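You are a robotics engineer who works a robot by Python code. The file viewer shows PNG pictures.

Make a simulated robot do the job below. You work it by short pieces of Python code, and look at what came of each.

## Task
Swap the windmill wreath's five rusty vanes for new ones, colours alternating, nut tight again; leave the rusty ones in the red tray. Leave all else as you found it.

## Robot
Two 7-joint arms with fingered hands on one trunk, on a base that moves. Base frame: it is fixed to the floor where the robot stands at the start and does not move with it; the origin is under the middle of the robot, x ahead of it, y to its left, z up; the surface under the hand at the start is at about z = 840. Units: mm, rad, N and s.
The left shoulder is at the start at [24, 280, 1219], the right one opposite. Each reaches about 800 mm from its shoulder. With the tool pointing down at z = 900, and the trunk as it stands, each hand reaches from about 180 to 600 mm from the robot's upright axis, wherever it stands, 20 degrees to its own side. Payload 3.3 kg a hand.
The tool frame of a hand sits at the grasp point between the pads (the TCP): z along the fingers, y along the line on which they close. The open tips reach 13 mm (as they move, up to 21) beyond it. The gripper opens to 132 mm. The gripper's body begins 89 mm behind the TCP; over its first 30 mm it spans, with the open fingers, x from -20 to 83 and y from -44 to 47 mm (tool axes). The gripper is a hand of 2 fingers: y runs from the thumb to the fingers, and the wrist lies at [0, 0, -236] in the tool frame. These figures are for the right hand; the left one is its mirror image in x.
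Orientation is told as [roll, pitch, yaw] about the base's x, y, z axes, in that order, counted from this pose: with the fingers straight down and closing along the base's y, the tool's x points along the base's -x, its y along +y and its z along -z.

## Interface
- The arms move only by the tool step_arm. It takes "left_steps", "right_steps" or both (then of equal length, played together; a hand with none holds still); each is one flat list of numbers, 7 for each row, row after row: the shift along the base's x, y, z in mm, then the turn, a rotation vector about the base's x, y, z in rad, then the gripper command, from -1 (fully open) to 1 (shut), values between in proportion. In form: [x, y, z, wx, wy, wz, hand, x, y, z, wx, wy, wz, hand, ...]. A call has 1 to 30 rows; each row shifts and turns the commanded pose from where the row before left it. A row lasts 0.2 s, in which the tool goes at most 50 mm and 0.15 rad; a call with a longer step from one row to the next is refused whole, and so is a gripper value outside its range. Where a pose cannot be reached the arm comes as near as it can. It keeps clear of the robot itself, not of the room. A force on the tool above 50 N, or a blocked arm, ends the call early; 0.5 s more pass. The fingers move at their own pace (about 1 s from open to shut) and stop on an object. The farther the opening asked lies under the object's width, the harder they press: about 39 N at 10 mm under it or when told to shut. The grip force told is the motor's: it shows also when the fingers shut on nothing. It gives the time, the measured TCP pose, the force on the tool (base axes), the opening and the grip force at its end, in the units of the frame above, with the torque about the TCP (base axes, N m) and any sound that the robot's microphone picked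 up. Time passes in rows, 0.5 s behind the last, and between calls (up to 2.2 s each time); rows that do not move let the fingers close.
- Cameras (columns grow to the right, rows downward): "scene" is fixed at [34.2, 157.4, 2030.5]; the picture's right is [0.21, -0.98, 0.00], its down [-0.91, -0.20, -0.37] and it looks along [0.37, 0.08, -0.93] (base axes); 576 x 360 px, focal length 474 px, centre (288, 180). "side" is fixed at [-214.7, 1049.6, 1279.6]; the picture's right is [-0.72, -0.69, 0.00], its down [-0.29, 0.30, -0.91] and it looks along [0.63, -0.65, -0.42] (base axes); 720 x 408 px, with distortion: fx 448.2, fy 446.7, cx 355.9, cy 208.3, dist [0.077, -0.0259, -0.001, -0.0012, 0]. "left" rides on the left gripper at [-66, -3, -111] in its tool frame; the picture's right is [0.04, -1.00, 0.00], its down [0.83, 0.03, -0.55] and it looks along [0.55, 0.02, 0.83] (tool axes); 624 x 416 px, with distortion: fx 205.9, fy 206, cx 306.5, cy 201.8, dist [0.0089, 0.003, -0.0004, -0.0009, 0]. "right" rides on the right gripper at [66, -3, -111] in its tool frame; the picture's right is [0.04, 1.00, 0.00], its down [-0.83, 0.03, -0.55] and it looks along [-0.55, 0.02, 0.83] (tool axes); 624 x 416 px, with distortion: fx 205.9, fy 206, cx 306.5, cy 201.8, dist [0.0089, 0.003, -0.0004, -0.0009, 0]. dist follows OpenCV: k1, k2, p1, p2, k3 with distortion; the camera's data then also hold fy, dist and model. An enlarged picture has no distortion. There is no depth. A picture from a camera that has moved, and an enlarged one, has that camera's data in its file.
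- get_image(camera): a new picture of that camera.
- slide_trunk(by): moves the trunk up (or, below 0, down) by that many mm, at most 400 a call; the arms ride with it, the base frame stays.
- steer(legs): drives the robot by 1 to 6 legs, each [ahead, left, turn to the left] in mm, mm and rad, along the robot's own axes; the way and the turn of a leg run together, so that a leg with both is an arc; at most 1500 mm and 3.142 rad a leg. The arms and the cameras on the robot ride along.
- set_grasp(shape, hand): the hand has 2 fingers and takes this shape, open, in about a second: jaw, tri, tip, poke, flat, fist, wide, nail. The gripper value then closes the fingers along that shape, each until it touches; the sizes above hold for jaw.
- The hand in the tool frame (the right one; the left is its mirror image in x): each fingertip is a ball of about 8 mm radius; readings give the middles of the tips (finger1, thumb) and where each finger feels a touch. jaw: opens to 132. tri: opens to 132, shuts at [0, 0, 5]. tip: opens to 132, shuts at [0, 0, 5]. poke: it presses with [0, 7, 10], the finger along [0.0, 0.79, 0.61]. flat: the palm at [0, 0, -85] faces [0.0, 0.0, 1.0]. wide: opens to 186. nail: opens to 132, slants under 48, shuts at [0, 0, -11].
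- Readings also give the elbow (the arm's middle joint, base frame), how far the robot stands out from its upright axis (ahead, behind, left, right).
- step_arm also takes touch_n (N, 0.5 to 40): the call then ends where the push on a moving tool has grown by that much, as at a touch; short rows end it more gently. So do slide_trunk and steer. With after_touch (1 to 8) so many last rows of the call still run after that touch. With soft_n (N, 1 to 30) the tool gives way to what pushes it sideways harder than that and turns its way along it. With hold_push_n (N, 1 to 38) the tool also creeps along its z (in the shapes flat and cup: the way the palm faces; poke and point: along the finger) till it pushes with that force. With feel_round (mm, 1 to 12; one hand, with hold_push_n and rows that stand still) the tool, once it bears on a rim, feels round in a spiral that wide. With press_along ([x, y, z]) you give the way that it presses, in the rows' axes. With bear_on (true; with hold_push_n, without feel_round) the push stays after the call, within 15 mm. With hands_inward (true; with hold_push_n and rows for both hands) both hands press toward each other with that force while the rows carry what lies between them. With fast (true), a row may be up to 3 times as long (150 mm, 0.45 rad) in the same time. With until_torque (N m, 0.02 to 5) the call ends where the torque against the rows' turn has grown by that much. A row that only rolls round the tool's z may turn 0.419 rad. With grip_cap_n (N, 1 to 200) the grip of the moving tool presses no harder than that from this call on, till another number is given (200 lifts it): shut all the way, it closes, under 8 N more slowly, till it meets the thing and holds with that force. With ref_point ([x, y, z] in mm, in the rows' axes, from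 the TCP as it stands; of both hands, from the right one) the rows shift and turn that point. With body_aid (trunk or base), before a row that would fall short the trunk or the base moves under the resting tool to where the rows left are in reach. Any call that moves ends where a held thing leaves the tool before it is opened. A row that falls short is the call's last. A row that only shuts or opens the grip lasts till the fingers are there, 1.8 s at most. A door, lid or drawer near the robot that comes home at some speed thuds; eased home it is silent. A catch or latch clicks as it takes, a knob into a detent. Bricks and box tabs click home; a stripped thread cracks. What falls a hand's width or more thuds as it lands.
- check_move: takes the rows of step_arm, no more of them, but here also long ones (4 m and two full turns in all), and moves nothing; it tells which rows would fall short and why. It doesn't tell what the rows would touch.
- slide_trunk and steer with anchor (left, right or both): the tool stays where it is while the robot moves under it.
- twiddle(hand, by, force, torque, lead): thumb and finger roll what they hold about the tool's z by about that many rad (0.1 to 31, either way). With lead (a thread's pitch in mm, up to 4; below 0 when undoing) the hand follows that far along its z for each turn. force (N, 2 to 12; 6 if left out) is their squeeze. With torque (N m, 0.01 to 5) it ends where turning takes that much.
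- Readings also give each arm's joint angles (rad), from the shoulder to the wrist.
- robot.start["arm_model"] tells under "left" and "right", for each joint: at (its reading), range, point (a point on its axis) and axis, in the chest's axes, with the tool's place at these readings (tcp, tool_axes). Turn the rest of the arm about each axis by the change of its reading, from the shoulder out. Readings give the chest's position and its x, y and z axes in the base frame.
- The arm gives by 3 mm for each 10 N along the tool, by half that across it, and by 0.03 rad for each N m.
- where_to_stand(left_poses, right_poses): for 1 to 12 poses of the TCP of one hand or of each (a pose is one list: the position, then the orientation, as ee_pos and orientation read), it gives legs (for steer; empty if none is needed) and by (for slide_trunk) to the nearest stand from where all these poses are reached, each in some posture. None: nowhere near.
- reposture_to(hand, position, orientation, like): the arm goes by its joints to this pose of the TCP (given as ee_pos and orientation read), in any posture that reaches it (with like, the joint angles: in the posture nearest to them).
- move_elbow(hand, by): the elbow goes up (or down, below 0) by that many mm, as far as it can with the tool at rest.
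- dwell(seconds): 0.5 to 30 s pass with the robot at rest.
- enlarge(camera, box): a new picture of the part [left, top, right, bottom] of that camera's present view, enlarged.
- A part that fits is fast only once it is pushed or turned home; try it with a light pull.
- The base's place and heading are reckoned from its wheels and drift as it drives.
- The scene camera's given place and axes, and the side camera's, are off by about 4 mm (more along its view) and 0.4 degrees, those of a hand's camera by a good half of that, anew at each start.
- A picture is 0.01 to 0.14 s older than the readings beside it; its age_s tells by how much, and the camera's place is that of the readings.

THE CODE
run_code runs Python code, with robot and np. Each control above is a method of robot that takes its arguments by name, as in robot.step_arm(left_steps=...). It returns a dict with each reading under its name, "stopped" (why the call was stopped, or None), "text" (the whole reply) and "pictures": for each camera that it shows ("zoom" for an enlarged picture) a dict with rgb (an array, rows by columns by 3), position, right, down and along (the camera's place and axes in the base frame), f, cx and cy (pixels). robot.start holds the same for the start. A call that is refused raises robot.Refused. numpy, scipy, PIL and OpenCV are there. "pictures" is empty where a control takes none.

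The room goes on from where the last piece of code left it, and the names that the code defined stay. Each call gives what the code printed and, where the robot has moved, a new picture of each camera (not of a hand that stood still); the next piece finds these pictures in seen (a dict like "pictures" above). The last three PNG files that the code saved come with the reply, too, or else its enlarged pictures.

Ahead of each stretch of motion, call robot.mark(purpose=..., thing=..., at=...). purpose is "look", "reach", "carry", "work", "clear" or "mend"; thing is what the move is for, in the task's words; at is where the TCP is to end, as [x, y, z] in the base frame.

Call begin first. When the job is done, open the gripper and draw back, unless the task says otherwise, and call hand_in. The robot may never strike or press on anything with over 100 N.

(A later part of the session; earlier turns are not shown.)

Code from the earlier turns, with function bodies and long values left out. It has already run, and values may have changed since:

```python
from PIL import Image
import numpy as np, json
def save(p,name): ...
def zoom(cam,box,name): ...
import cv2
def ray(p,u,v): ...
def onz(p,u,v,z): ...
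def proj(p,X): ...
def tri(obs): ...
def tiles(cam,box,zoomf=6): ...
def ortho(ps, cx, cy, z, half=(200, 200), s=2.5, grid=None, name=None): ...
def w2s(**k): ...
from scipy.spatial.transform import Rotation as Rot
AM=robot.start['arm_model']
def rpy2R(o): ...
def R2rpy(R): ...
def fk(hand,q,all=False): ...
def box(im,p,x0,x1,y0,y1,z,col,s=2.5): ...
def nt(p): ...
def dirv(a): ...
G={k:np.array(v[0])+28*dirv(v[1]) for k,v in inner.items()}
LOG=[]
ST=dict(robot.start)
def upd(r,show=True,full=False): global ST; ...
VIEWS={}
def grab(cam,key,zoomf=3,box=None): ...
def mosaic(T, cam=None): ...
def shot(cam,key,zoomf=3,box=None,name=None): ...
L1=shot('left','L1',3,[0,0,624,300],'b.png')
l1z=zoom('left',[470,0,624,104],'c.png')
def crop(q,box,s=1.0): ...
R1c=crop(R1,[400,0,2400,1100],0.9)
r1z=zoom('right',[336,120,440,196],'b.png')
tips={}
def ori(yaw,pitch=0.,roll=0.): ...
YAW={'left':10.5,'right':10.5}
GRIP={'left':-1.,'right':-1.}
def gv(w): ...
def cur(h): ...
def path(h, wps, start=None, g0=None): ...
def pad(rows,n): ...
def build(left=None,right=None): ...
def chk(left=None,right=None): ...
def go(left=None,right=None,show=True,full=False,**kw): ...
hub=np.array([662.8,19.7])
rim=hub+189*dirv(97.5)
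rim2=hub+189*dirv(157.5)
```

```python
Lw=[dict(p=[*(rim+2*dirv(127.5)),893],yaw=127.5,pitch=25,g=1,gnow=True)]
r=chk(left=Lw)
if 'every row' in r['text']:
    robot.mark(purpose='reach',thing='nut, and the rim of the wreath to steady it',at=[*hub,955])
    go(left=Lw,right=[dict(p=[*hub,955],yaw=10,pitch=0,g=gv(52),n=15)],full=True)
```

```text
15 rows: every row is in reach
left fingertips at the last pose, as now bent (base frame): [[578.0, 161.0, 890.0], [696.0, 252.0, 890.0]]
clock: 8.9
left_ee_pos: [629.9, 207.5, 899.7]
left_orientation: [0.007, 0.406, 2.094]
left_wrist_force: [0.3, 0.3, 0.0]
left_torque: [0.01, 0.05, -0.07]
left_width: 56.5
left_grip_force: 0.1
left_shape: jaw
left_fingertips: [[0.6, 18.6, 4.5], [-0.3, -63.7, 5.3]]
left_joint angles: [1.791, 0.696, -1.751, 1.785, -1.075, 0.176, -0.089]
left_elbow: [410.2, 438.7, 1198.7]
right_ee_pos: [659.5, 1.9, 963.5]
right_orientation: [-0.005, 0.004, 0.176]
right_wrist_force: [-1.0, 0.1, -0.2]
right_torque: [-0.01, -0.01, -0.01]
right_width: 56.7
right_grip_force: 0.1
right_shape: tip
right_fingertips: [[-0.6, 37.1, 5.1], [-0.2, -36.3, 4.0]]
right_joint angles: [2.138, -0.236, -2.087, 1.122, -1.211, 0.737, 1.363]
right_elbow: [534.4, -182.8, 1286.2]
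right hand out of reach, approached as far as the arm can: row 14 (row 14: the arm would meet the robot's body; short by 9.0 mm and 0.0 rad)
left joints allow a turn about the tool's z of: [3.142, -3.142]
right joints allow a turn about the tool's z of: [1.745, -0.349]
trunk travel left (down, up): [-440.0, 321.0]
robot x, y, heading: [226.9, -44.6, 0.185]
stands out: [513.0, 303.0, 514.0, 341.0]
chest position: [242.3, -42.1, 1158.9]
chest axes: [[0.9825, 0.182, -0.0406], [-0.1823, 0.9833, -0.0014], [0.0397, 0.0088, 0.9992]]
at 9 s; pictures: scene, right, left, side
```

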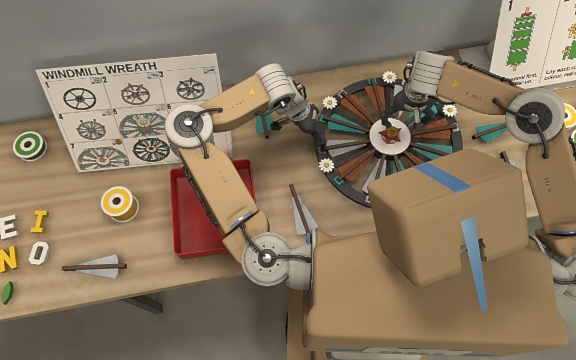

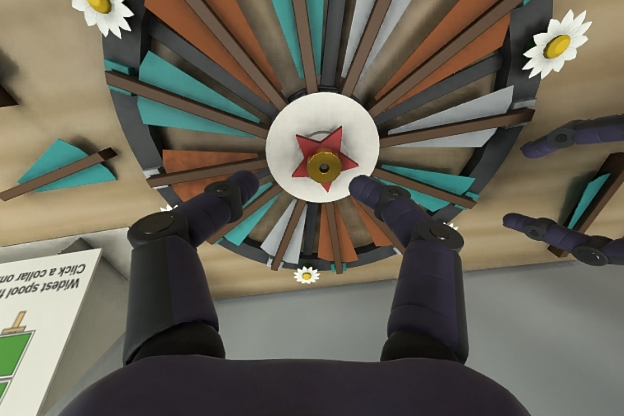

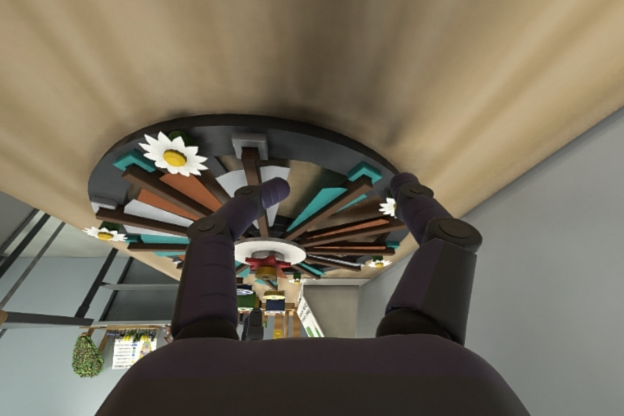

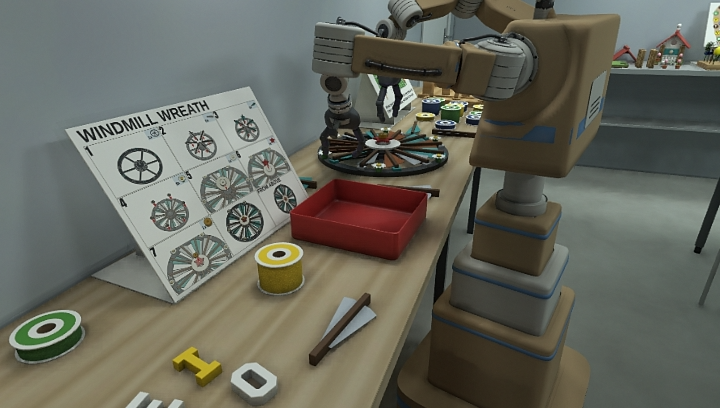

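```python
r=robot.get_image(camera='left'); print(r['text'])
print({k:v for k,v in LOG[-1].items() if k.startswith('left')})
o,e,n=build(left=Lw); print(o['left'])
a=zoom('side',[305,85,395,170],'a.png')
R3=shot('right','R3',3,[0,0,624,300],'b.png')
```

```text
taken
{'left_ee_pos': [629.9, 207.5, 899.7], 'left_orientation': [0.007, 0.406, 2.094], 'left_wrist_force': [0.3, 0.3, 0.0], 'left_torque': [0.01, 0.05, -0.07], 'left_width': 56.5, 'left_grip_force': 0.1, 'left_shape': 'jaw', 'left_fingertips': [[0.6, 18.6, 4.5], [-0.3, -63.7, 5.3]], 'left_joint angles': [1.791, 0.696, -1.751, 1.785, -1.075, 0.176, -0.089], 'left_elbow': [410.2, 438.7, 1198.7], "left joints allow a turn about the tool's z of": [3.142, -3.142]}
[[ 7.01  1.17 -6.7  -0.02 -0.02  0.13  1.  ]]
at 12 s; pictures: a.png, b.png
```

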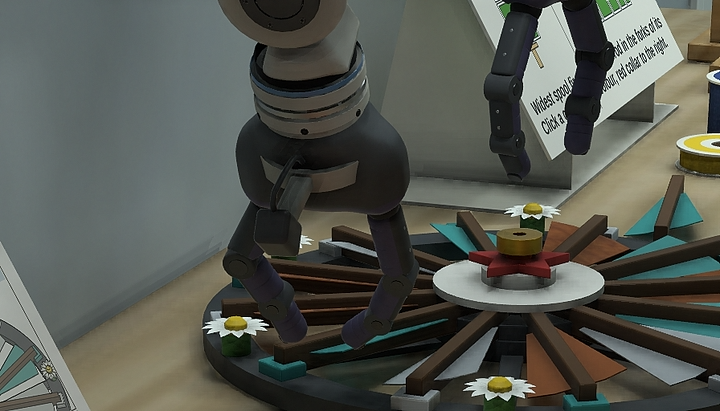

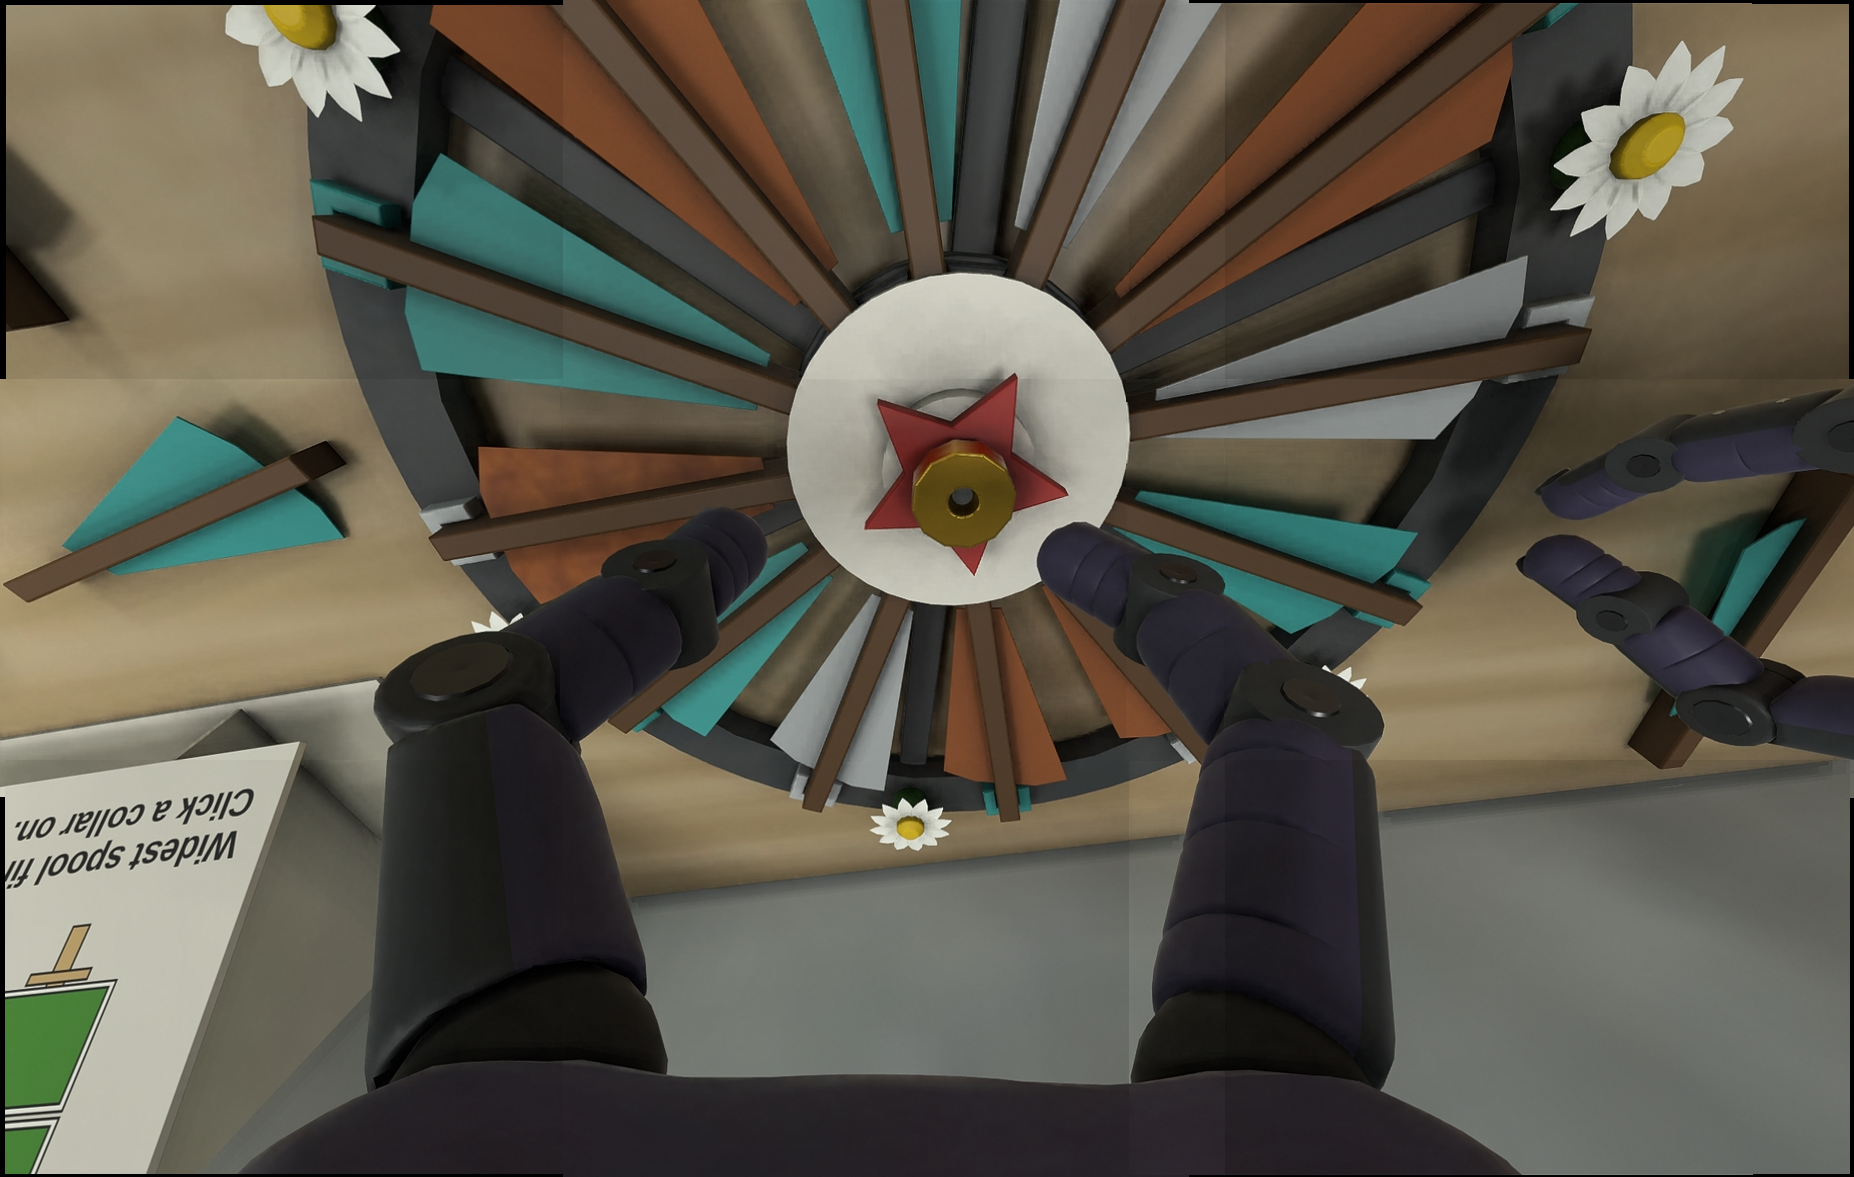

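```python
from scipy.optimize import least_squares
def chest():
    return np.array(ST['chest position']),np.array(ST['chest axes']).T
def fkw(h,q):
    c,A=chest(); P,Rt,pts,ax=fk(h,q,True); return c+A@P,A@Rt,c+pts@A.T
for h in('left','right'):
    P,Rt,pts=fkw(h,ST[h+'_joint angles']); print(h,P,np.degrees(R2rpy(Rt)),pts[3],ST[h+'_ee_pos'])
def ik(h,p,R,q0=None,q2t=None,w2=30,cA=None):
    q0=np.array(ST[h+'_joint angles'] if q0 is None else q0,float); rg=np.array(AM[h]['range'])
    c,A=cA or chest(); pl=A.T@(np.array(p)-c); Rl=A.T@R
    def f(q):
        P,Rt=fk(h,q); e=[*(P-pl),*(300*Rot.from_matrix(Rt@Rl.T).as_rotvec()),*(0.05*(q-q0))]
        e.append(0 if q2t is None else w2*(q[1]-q2t)); return e
    s=least_squares(f,np.clip(q0,rg[:,0]+.011,rg[:,1]-.011),bounds=(rg[:,0]+.01,rg[:,1]-.01))
    P,Rt,pts,ax=fk(h,s.x,True)
    return s.x,np.linalg.norm(P-pl),c+A@pts[3]
for q2 in(-0.3,-0.2,-0.1,0,0.1):
    q,e,el=ik('right',[*hub,906],ori(10),q2t=q2,w2=3); print(q2,q,round(e,1),el)
r=chk(left=[dict(d=[0,0,0.1])])
r=chk(right=[dict(p=[*hub,940],yaw=10,pitch=0,n=10),dict(p=[*hub,906],n=5)])
w2s(right_poses=[[*hub,906,0,0,0.17]])
```

```text
left [626.35 208.11 901.98] [  0.2   23.21 119.94] [ 410.36  441.78 1197.74] [629.9, 207.5, 899.7]
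right [655.31   0.61 965.82] [-0.2  -0.01 10.09] [ 533.9  -179.87 1287.68] [659.5, 1.9, 963.5]
-0.3 [ 1.96 -0.32 -2.11  0.96 -1.21  0.64  1.31] 0.0 [ 540.83 -155.99 1238.37]
-0.2 [ 1.96 -0.32 -2.1   0.95 -1.22  0.64  1.31] 0.0 [ 541.02 -155.88 1237.59]
-0.1 [ 1.96 -0.32 -2.1   0.95 -1.22  0.64  1.31] 0.0 [ 541.05 -155.88 1237.51]
0 [ 1.96 -0.32 -2.1   0.95 -1.22  0.64  1.31] 0.0 [ 541.07 -155.89 1237.47]
0.1 [ 1.96 -0.32 -2.1   0.95 -1.22  0.64  1.31] 0.0 [ 541.08 -155.9  1237.44]
1 rows: every row is in reach
left fingertips at the last pose, as now bent (base frame): [[627.0, 205.0, 895.0], [647.0, 216.0, 895.0]]
15 rows: right hand would fall short: row 6, 7, 8, 9 (row 6: the arm would meet the robot's body; short by 3.0 mm and 0.0 rad; the last pose is in reach with the trunk moved by -300.0 mm; with body_aid the robot looks for a place from which the rows are in reach)
right fingertips at the last pose, as now bent (base frame): [[656.0, 56.0, 900.0], [668.0, -16.0, 901.0]]
legs: [[0.0, 75.0, 0.0]] | by: 0.0
at 12 s; pictures: scene, left, side
```

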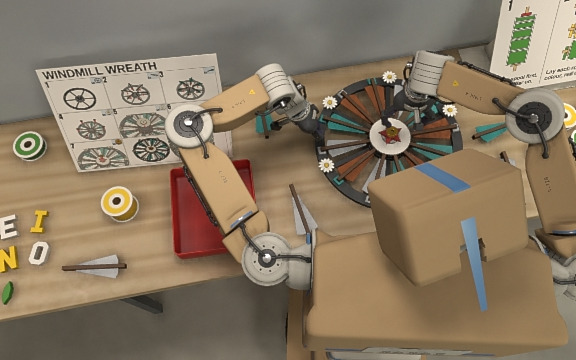

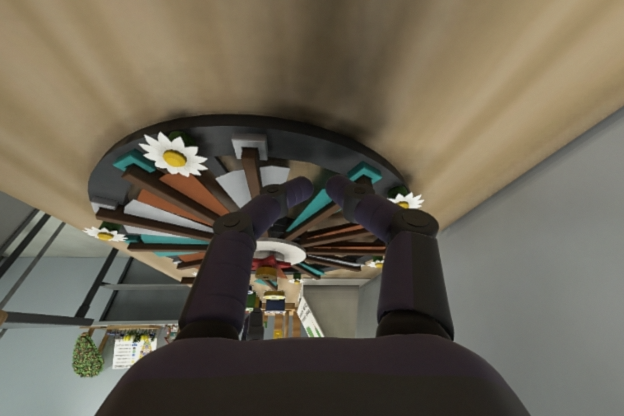

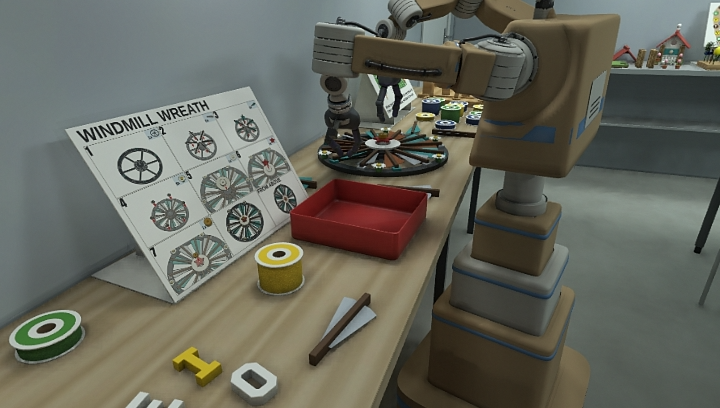

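```python
import time
def base(): 
    x,y,h=ST['robot x, y, heading']; return np.array([x,y]),np.degrees(h)
def feas(h,p,yaw,pitch,hd,db=(0,0),dz=0):
    b0,h0=base(); b1=b0+np.array(db); a=np.radians(h0-hd); Rm=np.array([[np.cos(a),-np.sin(a)],[np.sin(a),np.cos(a)]])
    q=b0+Rm@(np.array(p[:2])-b1); y=np.radians(yaw)+a; y=(y+np.pi)%(2*np.pi)-np.pi
    r=robot.where_to_stand(**{h+'_poses':[[float(q[0]),float(q[1]),float(p[2]-dz),0.,float(np.radians(pitch)),float(y)]]})
    return r.get('legs')==[] and r.get('by')==0
t0=time.time()
print(robot.where_to_stand(right_poses=[[600,-100,906,0,0,0.17]]).keys())
for hd in (12,15,18,21):
    print(hd,'R nut',feas('right',[*hub,906],10,0,hd),feas('right',[*hub,950],10,0,hd),round(time.time()-t0,1))
for hd in (10,5,0,-4):
    print(hd,'L cap',feas('left',[*hub,877],97,0,hd),feas('left',[*hub,925],97,0,hd),round(time.time()-t0,1))
```

```text
dict_keys(['stopped', 'text', 'legs', 'by', 'pictures'])
12 R nut False False 1.0
15 R nut False False 1.6
18 R nut True True 2.1
21 R nut True True 2.6
10 L cap False False 3.2
5 L cap False False 3.9
0 L cap False False 4.5
-4 L cap True True 5.0
at 12 s; pictures: scene, side
```

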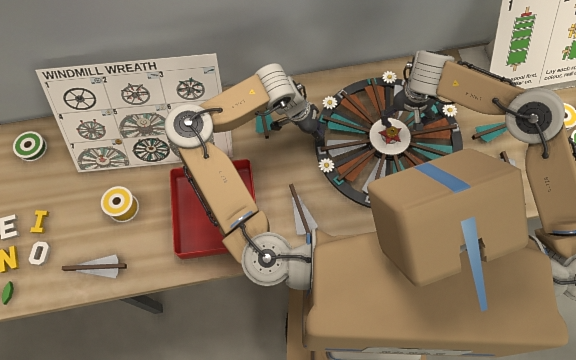

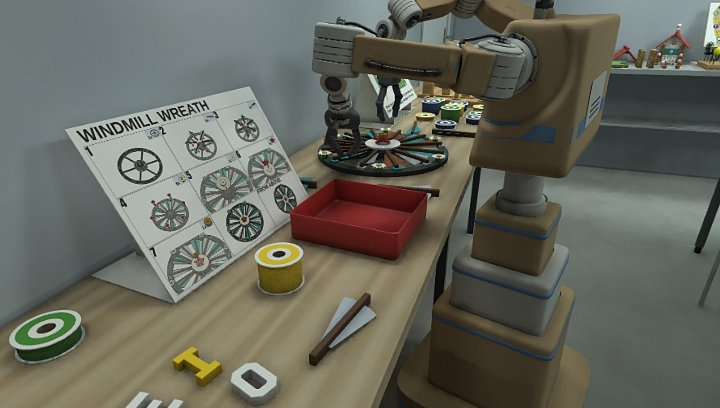

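```python
def rod(a,t):
    K=np.array([[0,-a[2],a[1]],[a[2],0,-a[0]],[-a[1],a[0],0]]); return np.eye(3)+np.sin(t)*K+(1-np.cos(t))*K@K
AMn={h:dict(ax=np.array(AM[h]['axis'])/np.linalg.norm(AM[h]['axis'],axis=1)[:,None],pt=np.array(AM[h]['point']),at=np.array(AM[h]['at']),rg=np.array(AM[h]['range']),tcp=np.array(AM[h]['tcp']),Rt=np.array(AM[h]['tool_axes']).T) for h in AM}
def fkj(h,q):
    m=AMn[h]; R=np.eye(3); t=np.zeros(3); pts=np.zeros((7,3)); ax=np.zeros((7,3))
    for i in range(7):
        pts[i]=R@m['pt'][i]+t; ax[i]=R@m['ax'][i]; Ri=rod(m['ax'][i],q[i]-m['at'][i]); t=t+R@(m['pt'][i]-Ri@m['pt'][i]); R=R@Ri
    P=R@m['tcp']+t; J=np.vstack([np.cross(ax,P-pts).T,300*ax.T]); return P,R@m['Rt'],J,pts
def rv_(R): 
    return Rot.from_matrix(R).as_rotvec()
def solve(h,pl,Rl,q,it=40):
    q=q.copy()
    for k in range(it):
        P,Rt,J,pts=fkj(h,q); e=np.r_[pl-P,300*rv_(Rl@Rt.T)]
        if np.linalg.norm(e)<0.05: return q,True
        dq=J.T@np.linalg.solve(J@J.T+25*np.eye(6),e); q+=dq*min(1,0.35/np.abs(dq).max())
    return q,False
def margin(h,q):
    rg=AMn[h]['rg']; m=np.minimum(q-rg[:,0],rg[:,1]-q); m[1]=q[1]+0.24; m[3]=min(q[3]-0.45,m[3]); m[4]+=0.12; m[6]=9
    return m.min()
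QS={'left':np.array([1.8,0.2,-1.9,1.4,-1.2,0.5,-1.]),'right':np.array([2.0,0.0,-2.0,1.2,-1.2,0.6,1.])}
def best(h,p,yaw,pitch,b,hd,zc=1158.):
    A=rod(np.array([0,0,1.]),np.radians(hd))@rod(np.array([0,1.,0]),0.04); c=np.array([*(np.array(b)+15*dirv(hd)),zc])
    pl=A.T@(np.array(p)-c); Rl=A.T@ori(yaw,pitch)
    q=QS[h].copy(); dy=(yaw-hd); q[6]=(-1.6+np.radians(dy)) if h=='left' else (1.4-np.radians(dy))
    q,ok=solve(h,pl,Rl,q,80)
    if not ok: return -9,q
    bq=q;bm=margin(h,q)
    for sg in(1,-1):
        qq=q.copy(); nprev=None
        for k in range(25):
            J=fkj(h,qq)[2]; n=np.linalg.svd(J)[2][-1]
            n=n*(sg*np.sign(n[2]+1e-9) if nprev is None else np.sign(n@nprev)); nprev=n
            qq,ok=solve(h,pl,Rl,qq+0.1*n,6)
            if not ok: break
            m=margin(h,qq)
            if m>bm: bm,bq=m,qq
            if m<bm-0.3: break
    return bm,bq
b0,h0=base()
for hd in(12,15,18,22,26): print('R nut',hd,best('right',[*hub,906],10,0,b0,hd))
for hd in(5,0,-4,-8,-12): print('L cap',hd,best('left',[*hub,877],97,0,b0,hd))
off=hub-np.array([670,14])
SL={a:hub+66*dirv(a) for a in (22.5,52.5,142.5,232.5,292.5)}
for db in((0,0),(25,10)):
  for hd in(0,-5,-10,-15):
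    print(db,hd,{a:[round(best('left',[*SL[a],868],a,pt,b0+db,hd)[0],2) for pt in(0,-15)] for a in SL},'T1',[round(best('left',[*(G['T1']+off),855],202,pt,b0+db,hd)[0],2) for pt in(0,15)],'G1',[round(best('left',[*(G['G1']+off),855],210,pt,b0+db,hd)[0],2) for pt in(0,-15)],'G2',[round(best('left',[*(G['G2']+off),855],284,pt,b0+db,hd)[0],2) for pt in(0,-15)])
  for hd in(18,22,26,30):
    print(db,hd,{a:[round(best('right',[*SL[a],868],a,pt,b0+db,hd)[0],2) for pt in(0,-15)] for a in SL},'T2',[round(best('right',[*(G['T2']+off),855],122,pt,b0+db,hd)[0],2) for pt in(0,-15)],'G3',[round(best('right',[*(G['G3']+off),855],28,pt,b0+db,hd)[0],2) for pt in(0,-15)])
```

```text
R nut 12 (np.float64(-0.024119166023948535), array([ 1.9 , -0.26, -1.96,  0.94, -1.36,  0.51,  1.24]))
R nut 15 (np.float64(0.08646624026326857), array([ 1.85, -0.15, -1.81,  1.03, -1.46,  0.35,  1.26]))
R nut 18 (np.float64(0.18128565280594672), array([ 1.9 , -0.06, -1.89,  1.21, -1.36,  0.39,  1.4 ]))
R nut 22 (np.float64(0.2883679904713327), array([ 1.97,  0.05, -1.97,  1.39, -1.26,  0.42,  1.55]))
R nut 26 (np.float64(0.3781916824078115), array([ 2.04,  0.14, -2.06,  1.55, -1.15,  0.43,  1.68]))
L cap 5 (np.float64(-0.02339859638911901), array([ 1.81, -0.26, -1.93,  0.91, -1.36,  0.41, -0.36]))
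L cap 0 (np.float64(0.15414543508573586), array([ 1.79, -0.09, -1.81,  1.12, -1.42,  0.27, -0.25]))
L cap -4 (np.float64(0.26609401766510954), array([ 1.85,  0.03, -1.9 ,  1.32, -1.32,  0.31, -0.09]))
L cap -8 (np.float64(0.3636303673366327), array([ 1.92,  0.12, -2.  ,  1.49, -1.21,  0.34,  0.05]))
L cap -12 (np.float64(0.4421300688495296), array([ 2.  ,  0.2 , -2.11,  1.64, -1.09,  0.35,  0.18]))
(0, 0) 0 {22.5: [np.float64(0.01), np.float64(0.15)], 52.5: [np.float64(0.21), np.float64(0.11)], 142.5: [np.float64(0.36), np.float64(0.08)], 232.5: [np.float64(0.04), np.float64(0.19)], 292.5: [np.float64(-0.2), np.float64(0.22)]} T1 [np.float64(0.29), np.float64(0.44)] G1 [np.float64(-0.12), np.float64(0.11)] G2 [np.float64(0.53), -9]
(0, 0) -5 {22.5: [np.float64(0.22), np.float64(0.27)], 52.5: [np.float64(0.37), np.float64(0.22)], 142.5: [np.float64(0.45), np.float64(0.23)], 232.5: [np.float64(0.17), np.float64(0.35)], 292.5: [np.float64(-0.02), np.float64(0.36)]} T1 [np.float64(0.32), np.float64(0.43)] G1 [np.float64(-0.21), np.float64(0.01)] G2 [np.float64(0.33), -9]
(0, 0) -10 {22.5: [np.float64(0.39), np.float64(0.37)], 52.5: [np.float64(0.42), np.float64(0.32)], 142.5: [np.float64(0.47), np.float64(0.35)], 232.5: [np.float64(0.28), np.float64(0.48)], 292.5: [np.float64(0.17), np.float64(0.48)]} T1 [np.float64(0.29), np.float64(0.39)] G1 [np.float64(-0.3), np.float64(-0.08)] G2 [np.float64(0.07), -9]
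(0, 0) -15 {22.5: [np.float64(0.42), np.float64(0.39)], 52.5: [np.float64(0.42), np.float64(0.36)], 142.5: [np.float64(0.45), np.float64(0.38)], 232.5: [np.float64(0.38), np.float64(0.57)], 292.5: [np.float64(0.32), np.float64(0.57)]} T1 [np.float64(0.27), np.float64(0.33)] G1 [np.float64(-0.39), np.float64(-0.18)] G2 [np.float64(-0.25), -9]
(0, 0) 18 {22.5: [np.float64(-0.08), np.float64(0.22)], 52.5: [np.float64(-0.16), np.float64(0.24)], 142.5: [np.float64(0.06), np.float64(0.23)], 232.5: [np.float64(0.37), np.float64(0.12)], 292.5: [np.float64(0.37), np.float64(0.11)]} T2 [np.float64(0.33), np.float64(0.29)] G3 [np.float64(0.12), np.float64(-0.06)]
(0, 0) 22 {22.5: [np.float64(0.07), np.float64(0.32)], 52.5: [np.float64(-0.02), np.float64(0.35)], 142.5: [np.float64(0.17), np.float64(0.35)], 232.5: [np.float64(0.45), np.float64(0.24)], 292.5: [np.float64(0.44), np.float64(0.2)]} T2 [np.float64(0.34), np.float64(0.3)] G3 [np.float64(0.05), np.float64(-0.09)]
(0, 0) 26 {22.5: [np.float64(0.24), np.float64(0.4)], 52.5: [np.float64(0.15), np.float64(0.44)], 142.5: [np.float64(0.26), np.float64(0.46)], 232.5: [np.float64(0.49), np.float64(0.33)], 292.5: [np.float64(0.44), np.float64(0.29)]} T2 [np.float64(0.29), np.float64(0.3)] G3 [np.float64(-0.02), np.float64(-0.12)]
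(0, 0) 30 {22.5: [np.float64(0.37), np.float64(0.47)], 52.5: [np.float64(0.3), np.float64(0.51)], 142.5: [np.float64(0.34), np.float64(0.55)], 232.5: [np.float64(0.48), np.float64(0.39)], 292.5: [np.float64(0.43), np.float64(0.34)]} T2 [np.float64(0.26), np.float64(0.27)] G3 [np.float64(-0.05), np.float64(-0.14)]
(25, 10) 0 {22.5: [np.float64(0.08), np.float64(0.15)], 52.5: [np.float64(0.26), np.float64(0.12)], 142.5: [np.float64(0.34), np.float64(0.11)], 232.5: [np.float64(0.04), np.float64(0.21)], 292.5: [np.float64(-0.17), np.float64(0.23)]} T1 [np.float64(0.35), np.float64(0.44)] G1 [np.float64(-0.21), np.float64(0.0)] G2 [np.float64(0.5), -9]
(25, 10) -5 {22.5: [np.float64(0.27), np.float64(0.26)], 52.5: [np.float64(0.39), np.float64(0.22)], 142.5: [np.float64(0.43), np.float64(0.24)], 232.5: [np.float64(0.16), np.float64(0.35)], 292.5: [np.float64(0.02), np.float64(0.36)]} T1 [np.float64(0.32), np.float64(0.4)] G1 [np.float64(-0.3), np.float64(-0.09)] G2 [np.float64(0.31), -9]
(25, 10) -10 {22.5: [np.float64(0.41), np.float64(0.36)], 52.5: [np.float64(0.45), np.float64(0.31)], 142.5: [np.float64(0.49), np.float64(0.35)], 232.5: [np.float64(0.26), np.float64(0.47)], 292.5: [np.float64(0.18), np.float64(0.47)]} T1 [np.float64(0.29), np.float64(0.35)] G1 [np.float64(-0.38), np.float64(-0.18)] G2 [np.float64(0.06), -9]
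(25, 10) -15 {22.5: [np.float64(0.44), np.float64(0.4)], 52.5: [np.float64(0.44), np.float64(0.36)], 142.5: [np.float64(0.38), np.float64(0.43)], 232.5: [np.float64(0.35), np.float64(0.57)], 292.5: [np.float64(0.31), np.float64(0.57)]} T1 [np.float64(0.24), np.float64(0.28)] G1 [np.float64(-0.46), np.float64(-0.28)] G2 [np.float64(-0.26), -9]
(25, 10) 18 {22.5: [np.float64(0.03), np.float64(0.26)], 52.5: [np.float64(-0.06), np.float64(0.29)], 142.5: [np.float64(0.1), np.float64(0.29)], 232.5: [np.float64(0.39), np.float64(0.18)], 292.5: [np.float64(0.42), np.float64(0.16)]} T2 [np.float64(0.34), np.float64(0.33)] G3 [np.float64(0.02), np.float64(-0.12)]
(25, 10) 22 {22.5: [np.float64(0.2), np.float64(0.34)], 52.5: [np.float64(0.1), np.float64(0.38)], 142.5: [np.float64(0.2), np.float64(0.39)], 232.5: [np.float64(0.46), np.float64(0.29)], 292.5: [np.float64(0.47), np.float64(0.24)]} T2 [np.float64(0.31), np.float64(0.31)] G3 [np.float64(-0.06), np.float64(-0.15)]
(25, 10) 26 {22.5: [np.float64(0.32), np.float64(0.42)], 52.5: [np.float64(0.24), np.float64(0.46)], 142.5: [np.float64(0.27), np.float64(0.49)], 232.5: [np.float64(0.47), np.float64(0.36)], 292.5: [np.float64(0.46), np.float64(0.32)]} T2 [np.float64(0.28), np.float64(0.29)] G3 [np.float64(-0.09), np.float64(-0.17)]
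(25, 10) 30 {22.5: [np.float64(0.42), np.float64(0.46)], 52.5: [np.float64(0.34), np.float64(0.53)], 142.5: [np.float64(0.35), np.float64(0.57)], 232.5: [np.float64(0.38), np.float64(0.42)], 292.5: [np.float64(0.45), np.float64(0.34)]} T2 [np.float64(0.22), np.float64(0.24)] G3 [np.float64(-0.12), np.float64(-0.18)]
at 12 s; pictures: none, as the robot has not moved
```

```python
l3z=zoom('left',[218,225,322,294],'a.png')
r3z=zoom('right',[270,115,374,184],'b.png')
L3=shot('left','L3',3,[0,60,624,300],'c.png')
```

```text
at 12 s; pictures: a.png, b.png, c.png
```

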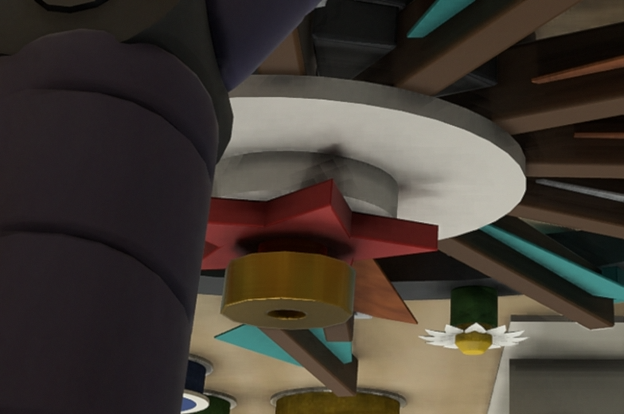

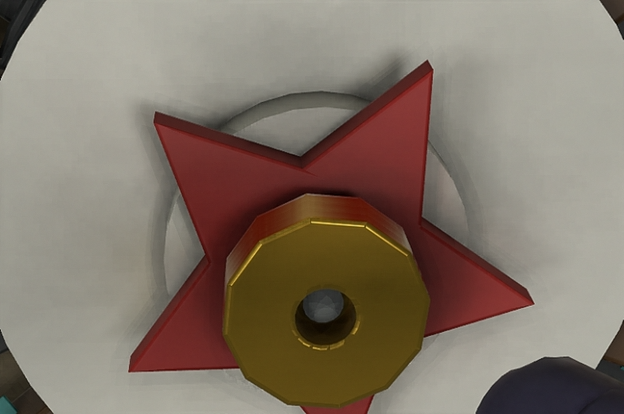

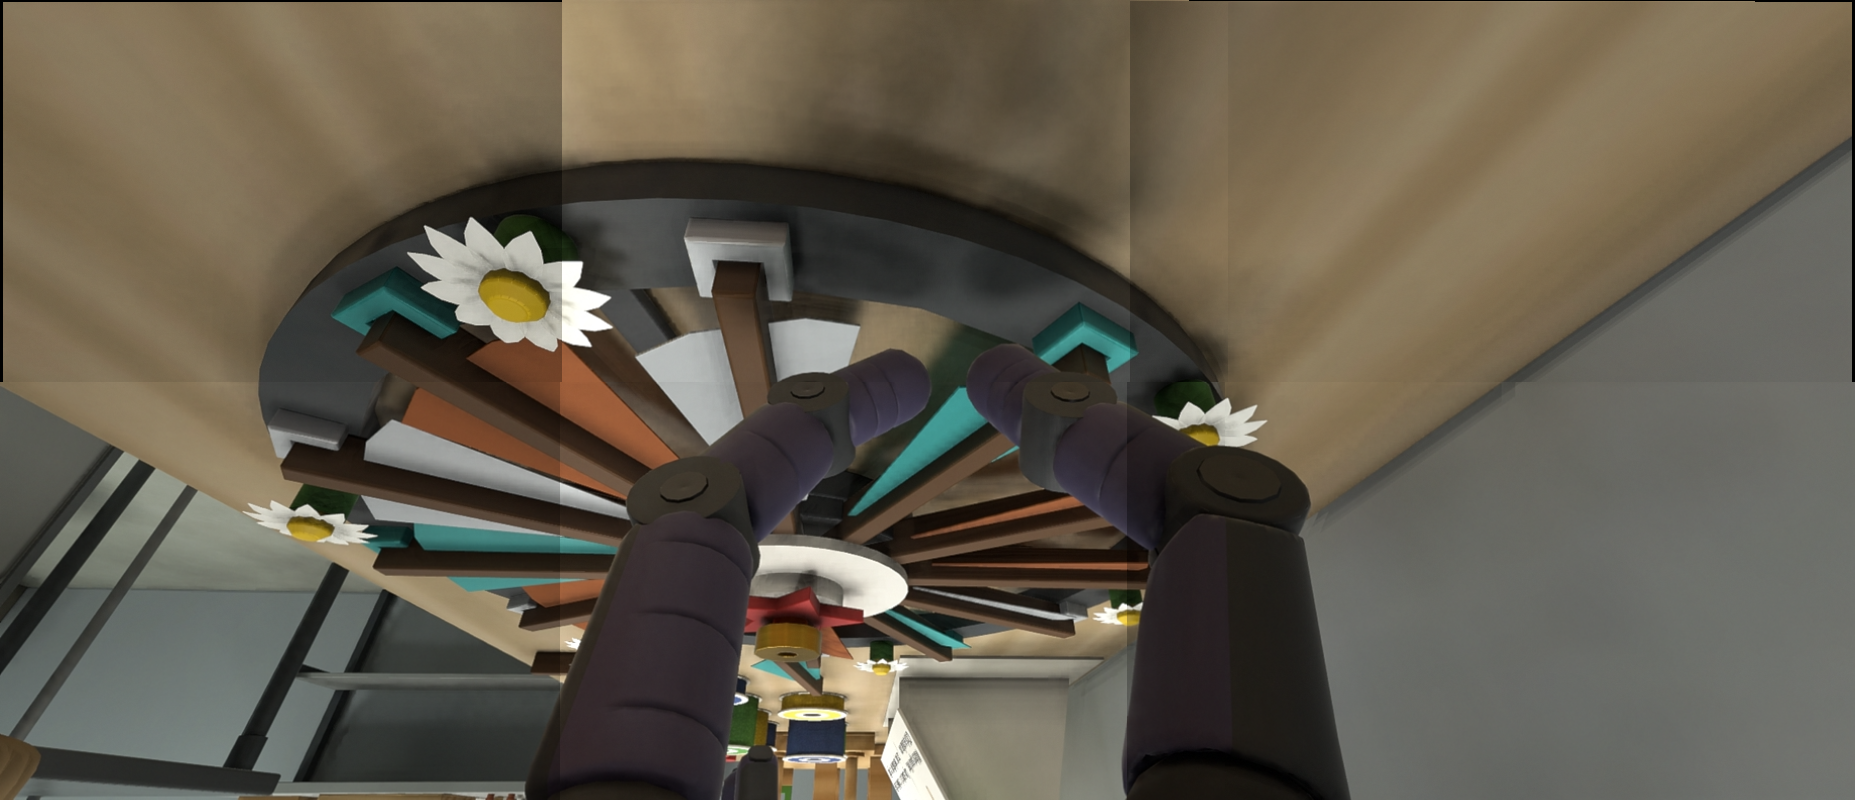

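```python
def yellow(q,minarea=60):
    hsv=cv2.cvtColor(q['rgb'],cv2.COLOR_RGB2HSV); m=((hsv[...,0]>=18)&(hsv[...,0]<=32)&(hsv[...,1]>150)&(hsv[...,2]>70)).astype('uint8')
    m=cv2.morphologyEx(m,cv2.MORPH_CLOSE,np.ones((5,5),np.uint8))
    n,lab,st,ce=cv2.connectedComponentsWithStats(m); return [(ce[i],st[i,4]) for i in range(1,n) if st[i,4]>minarea]
obs=[]  # (viewkey, picture, name, u, v, sigma)
for key in('R1','L1','R2','L2','R3','L3'):
    q=VIEWS[key]['m']; bl=yellow(q)
    for k in range(6):
        X=np.array([*(hub+190*dirv(7.5+60*k)),873]); Y=X-q['position']
        if Y@q['along']<20: continue
        u=proj(q,X)[0]; dist=Y@q['along']; 
        c=[(np.linalg.norm(b[0]-u)*dist/q['f'],b) for b in bl]
        if not c: continue
        dmin,b=min(c,key=lambda a:a[0])
        if dmin<9:
            print(key,k,b[0],round(dmin,1),'area mm2',round(b[1]*(dist/q['f'])**2*(Y@q['along'])/np.linalg.norm(Y)),'elev',round(np.degrees(np.arcsin(-Y[2]/np.linalg.norm(Y)))))
            obs.append((key,q,'d%d'%k,*b[0],1.))
```

```text
R1 0 [1397.92  976.69] 2.5 area mm2 121 elev 43
R1 1 [1801.94  850.22] 7.0 area mm2 54 elev 41
R1 2 [2072.68  402.49] 8.1 area mm2 111 elev 46
R1 4 [1082.08  302.62] 6.9 area mm2 154 elev 83
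R1 5 [1078.99  800.94] 5.0 area mm2 134 elev 56
L1 2 [1009.95  407.84] 2.8 area mm2 130 elev 72
L1 4 [1812.06  409.84] 1.6 area mm2 103 elev 34
R2 0 [1424.21 1073.44] 4.3 area mm2 112 elev 37
R2 1 [1885.06  943.43] 1.8 area mm2 111 elev 35
R2 2 [2265.63  434.48] 5.2 area mm2 106 elev 40
R2 4 [1053.1  313. ] 7.5 area mm2 155 elev 82
R2 5 [1059.11  887.31] 6.7 area mm2 129 elev 50
L2 2 [1366.21  607.77] 3.2 area mm2 132 elev 67
L2 3 [1859.42  899.79] 3.0 area mm2 92 elev 37
R3 0 [909.91 827.27] 4.2 area mm2 113 elev 38
R3 2 [1649.77  146.18] 8.8 area mm2 128 elev 47
R3 4 [302.43  23.56] 8.3 area mm2 79 elev 55
L3 0 [1129.23  617.16] 4.5 area mm2 75 elev 15
L3 1 [1202.65  434.81] 5.0 area mm2 44 elev 29
L3 2 [512.17 297.64] 2.7 area mm2 99 elev 37
L3 3 [308.96 528.53] 5.7 area mm2 81 elev 17
L3 5 [880.91 668.62] 5.7 area mm2 60 elev 12
at 12 s; pictures: none, as the robot has not moved
```

```python
from scipy.ndimage import map_coordinates, gaussian_filter
MOUNT={'left':np.zeros(6),'right':np.zeros(6)}
def corr(q,V,mount=None,noise=None):
    # camera with the mount's correction
    if V['cam'] not in MOUNT: return q
    m=MOUNT[V['cam']] if mount is None else mount; Rt=rpy2R(V['ori'])
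    dR=Rot.from_rotvec(Rt@m[3:]*1e-3).as_matrix(); pos=np.array(q['position'])+Rt@m[:3]
    if noise is not None:
        dN=Rot.from_rotvec(noise[3:]*1e-3).as_matrix(); pos=V['pos']+dN@(pos-V['pos'])+noise[:3]; dR=dN@dR
    o=dict(q); o.update(position=pos,right=dR@q['right'],down=dR@q['down'],along=dR@q['along']); return o
def pj(q,X):
    Y=X-q['position']; z=Y@q['along']; return np.stack([q['cx']+q['f']*(Y@q['right'])/z,q['cy']+q['f']*(Y@q['down'])/z],-1),z
def logimg(q):
    if 'lg' not in q: q['lg']=gaussian_filter(np.log(q['rgb'].astype('float32')+12),(0.7,0.7,0))
    return q['lg']
def measure(q,lg,X,T,rng,thr=0.05):
    u,z=pj(q,X); u2,_=pj(q,X+0.5*T); t=u2-u; t/=np.linalg.norm(t,axis=1)[:,None]+1e-9; n=np.stack([-t[:,1],t[:,0]],1)
    H,W=lg.shape[:2]; mm=z/q['f']; K=41; s=np.linspace(-1,1,K)
    w=np.maximum(rng/np.abs(mm),2.5); S=w[:,None]*s[None,:]
    g=np.zeros((len(X),K,3))
    for a in(-2,-1,0,1,2):
        for sg in(1,-1):
            P=u[:,None,:]+(S[...,None]+sg*0.8)*n[:,None,:]+a*t[:,None,:]-0.5
            for c in range(3): g[...,c]+=sg*map_coordinates(lg[...,c],[P[...,1],P[...,0]],order=1,mode='nearest')/5
    G_=np.linalg.norm(g,axis=2); k=np.argmax(G_*(1-0.45*s**2),axis=1); i=np.arange(len(X)); kk=np.clip(k,1,K-2)
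    a,b_,c=G_[i,kk-1],G_[i,kk],G_[i,kk+1]; d=np.clip(0.5*(a-c)/(a-2*b_+c-1e-9),-1,1)
    off=(s[kk]+d*2/(K-1))*w
    ok=(z>25)&(u[:,0]>8)&(u[:,0]<W-8)&(u[:,1]>8)&(u[:,1]<H-8)&(k>0)&(k<K-1)&(b_>thr)
    # leave out the purple fingers
    ui=np.clip(np.nan_to_num(u).astype(int),0,[W-1,H-1]); col=q['rgb'][ui[:,1],ui[:,0]].astype(int); ok&=~((col[:,2]>col[:,1]+4)&(col[:,2]>col[:,0])&(col.sum(1)<330))
    return u+off[:,None]*n,n,ok
def seg(A,B,n,a=0.,b=1.):
    s=np.linspace(a,b,n)[:,None]; A=np.array(A,float);B=np.array(B,float); return A+(B-A)*s,np.tile((B-A)/np.linalg.norm(B-A),(n,1))
def circ(c,R,z,n):
    a=np.linspace(0,2*np.pi,n,endpoint=False); return np.stack([c[0]+R*np.cos(a),c[1]+R*np.sin(a),np.full(n,z)],1),np.stack([-np.sin(a),np.cos(a),np.zeros(n)],1)
def cat(L): return np.vstack([a for a,b in L]),np.vstack([b for a,b in L])
def d3(a): return np.array([np.cos(np.radians(a)),np.sin(np.radians(a)),0.])
WP=dict(cx=663.,cy=19.5,th=22.7,zb=870.,ro=190.,w=9.,Rc=55.,zc=874.5,Rr=201.,zr=853.,Rs=35.,rs=17.,zs=891.,ths=24.,Rn=14.8,zn=906.)
def wedges(W,bars=range(12),stack=True,r0=62):
    c=np.array([W['cx'],W['cy'],0]); Z=np.array([0,0,1.]); L=[]
    for k in bars:
        a=W['th']+30*k; e=d3(a); l=d3(a+90); o=c+W['zb']*Z
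        for sg in(1,-1): L.append(seg(o+r0*e+sg*W['w']/2*l,o+(W['ro']-2)*e+sg*W['w']/2*l,14))
        L.append(seg(o+W['ro']*e-2.5*l,o+W['ro']*e+2.5*l,4))
    L.append(circ(c,W['Rr'],W['zr'],90))
    if stack:
        L.append(circ(c,W['Rc'],W['zc'],90)); L.append(circ(c,W['Rn'],W['zn'],36))
        for k in range(5):
            for sg in(1,-1): L.append(seg(c+W['zs']*Z+W['Rs']*d3(W['ths']+72*k),c+W['zs']*Z+W['rs']*d3(W['ths']+72*k+36*sg),5,0.08,0.7))
    return cat(L)
def draw(q,X,name=None,col=(0,255,0),img=None,r=1):
    img=q['rgb'].copy() if img is None else img; u,z=pj(q,X)
    for (a,b_),zz in zip(u,z):
        if zz>10 and abs(a)<5000 and abs(b_)<5000: cv2.circle(img,(int(round((a-.5)*8)),int(round((b_-.5)*8))),r*8,col,-1,cv2.LINE_AA,3)
    if name: Image.fromarray(img).save(name)
    return img
keys=['R1','L1','R2','L2','R3','L3']; names=list(WP)
man=[('R1',r1z,0,302,350),('R1',r1z,1,424,259),('R1',r1z,2,389,134),('R1',r1z,3,229,154),('R1',r1z,4,188,297),('R1',r1z,5,324,267),
     ('L1',l1z,3,341,246),('L1',l1z,2,162,294),('L1',l1z,1,138,125),('L1',l1z,4,469,28),('L1',l1z,5,353,126),
     ('R3',r3z,3,155,123),('R3',r3z,2,432,68),('R3',r3z,1,535,304),('R3',r3z,4,129,372),('R3',r3z,5,326,319),('L3',l3z,5,287,314),('L3',l3z,0,438,251)]
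dobs=[o for o in obs if (o[0],o[2]) not in(('R1','d1'),('R3','d4'),('L3','d1'),('L3','d0'))]
def unpack(x):
    W=dict(zip(names,x[:len(names)])); i=len(names); M={'left':x[i:i+6],'right':x[i+6:i+12]}; i+=12
    return W,M,{k:x[i+6*j:i+6*j+6] for j,k in enumerate(keys)},x[-3:]
x0=np.r_[[WP[n] for n in names],np.zeros(12+6*len(keys)),190,873,7.5]
def res(x,meas=None):
    W,M,N,dz=unpack(x); R=[]; C=lambda k,q: corr(q,VIEWS[k],M[VIEWS[k]['cam']],N[k])
    c=np.array([W['cx'],W['cy'],0])
    for k,q,nm,u,v,s in dobs:
        p,z=pj(C(k,q),c+dz[0]*d3(dz[2]+60*int(nm[1]))+[0,0,dz[1]]); R+=list((p-[u+.5,v+.5])*z/q['f']/0.5)
    for k,q,i,u,v in man:
        X=c+[0,0,W['zn']] if i==5 else c+W['Rs']*d3(W['ths']+72*i)+[0,0,W['zs']]
        p,z=pj(C(k,q),X); R+=list((p-[u+.5,v+.5])*z/q['f']/0.3)
    for h in M: R+=list(M[h]/np.array([2,2,2,4,4,4]))
    for k in N: R+=list(N[k]/np.array([.5,.5,.5,1.5,1.5,1.5]))
    R+=list((x[:len(names)]-x0[:len(names)])/20)
    R=np.array(R)
    if meas:
        X,T=wedges(W); E=[]
        for k in keys:
            um,n,ok=meas[k]; p,z=pj(C(k,VIEWS[k]['m']),X[ok]); e=((p-um[ok])*n[ok]).sum(1)*z/VIEWS[k]['m']['f']
            E.append(np.sign(e)*np.sqrt(np.log1p((e/0.35)**2))*0.6)
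        R=np.r_[R,np.concatenate(E)]
    return R
s=least_squares(res,x0); x=s.x; print('points only',np.sqrt((s.fun**2).mean())); W,M,N,dz=unpack(x); print({k:round(v,1) for k,v in W.items()},M,dz)
for rng in(3,2,1.2,1.0):
    W,M,N,dz=unpack(x); X,T=wedges(W)
    meas={k:measure(corr(VIEWS[k]['m'],VIEWS[k],M[VIEWS[k]['cam']],N[k]),logimg(VIEWS[k]['m']),X,T,rng) for k in keys}
    s=least_squares(res,x,kwargs=dict(meas=meas),max_nfev=15); x=s.x
W,M,N,dz=unpack(x); print({k:round(float(v),2) for k,v in W.items()},M,dz); print(N)
X,T=wedges(W)
for k,nm in(('R3','a.png'),('L1','b.png')):
    q=corr(VIEWS[k]['m'],VIEWS[k],M[VIEWS[k]['cam']],N[k]); img=draw(q,X,r=2)
    Image.fromarray(img[:850,250:1750] if k=='R3' else img[:650,900:]).save(nm)
```

```text
points only 0.7435909770042164
{'cx': np.float64(665.2), 'cy': np.float64(17.9), 'th': np.float64(22.7), 'zb': np.float64(870.0), 'ro': np.float64(190.0), 'w': np.float64(9.0), 'Rc': np.float64(55.0), 'zc': np.float64(874.5), 'Rr': np.float64(201.0), 'zr': np.float64(853.0), 'Rs': np.float64(34.3), 'rs': np.float64(17.0), 'zs': np.float64(892.4), 'ths': np.float64(23.1), 'Rn': np.float64(14.8), 'zn': np.float64(907.8)} {'left': array([-2.24,  0.34, -3.61, -1.17, -4.3 ,  2.93]), 'right': array([-1.74, -0.16,  2.94,  0.66, -4.64, -1.61])} [193.75 873.13   7.96]
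{'cx': 664.9, 'cy': 18.68, 'th': 22.98, 'zb': 873.12, 'ro': 190.74, 'w': 9.3, 'Rc': 55.05, 'zc': 878.36, 'Rr': 203.02, 'zr': 855.34, 'Rs': 34.1, 'rs': 16.81, 'zs': 893.19, 'ths': 23.07, 'Rn': 14.55, 'zn': 908.24} {'left': array([-2.46,  0.22, -3.75, -1.92, -3.3 ,  2.91]), 'right': array([-2.12,  0.62,  3.15, -0.59, -3.34, -2.17])} [193.19 873.77   7.98]
{'R1': array([ 0.48, -0.18, -0.1 , -0.01, -0.71, -1.34]), 'L1': array([-0.2 , -0.45,  0.38, -0.88,  0.01,  0.33]), 'R2': array([-0.37,  0.85,  0.6 ,  0.36, -0.02,  1.76]), 'L2': array([ 0.34,  0.3 , -0.58,  0.72, -0.44, -0.66]), 'R3': array([ 0.  , -0.61, -0.69, -0.22,  0.29, -0.13]), 'L3': array([-0.26,  0.09,  0.39, -0.15,  0.39, -0.26])}
at 12 s; pictures: a.png, b.png
```

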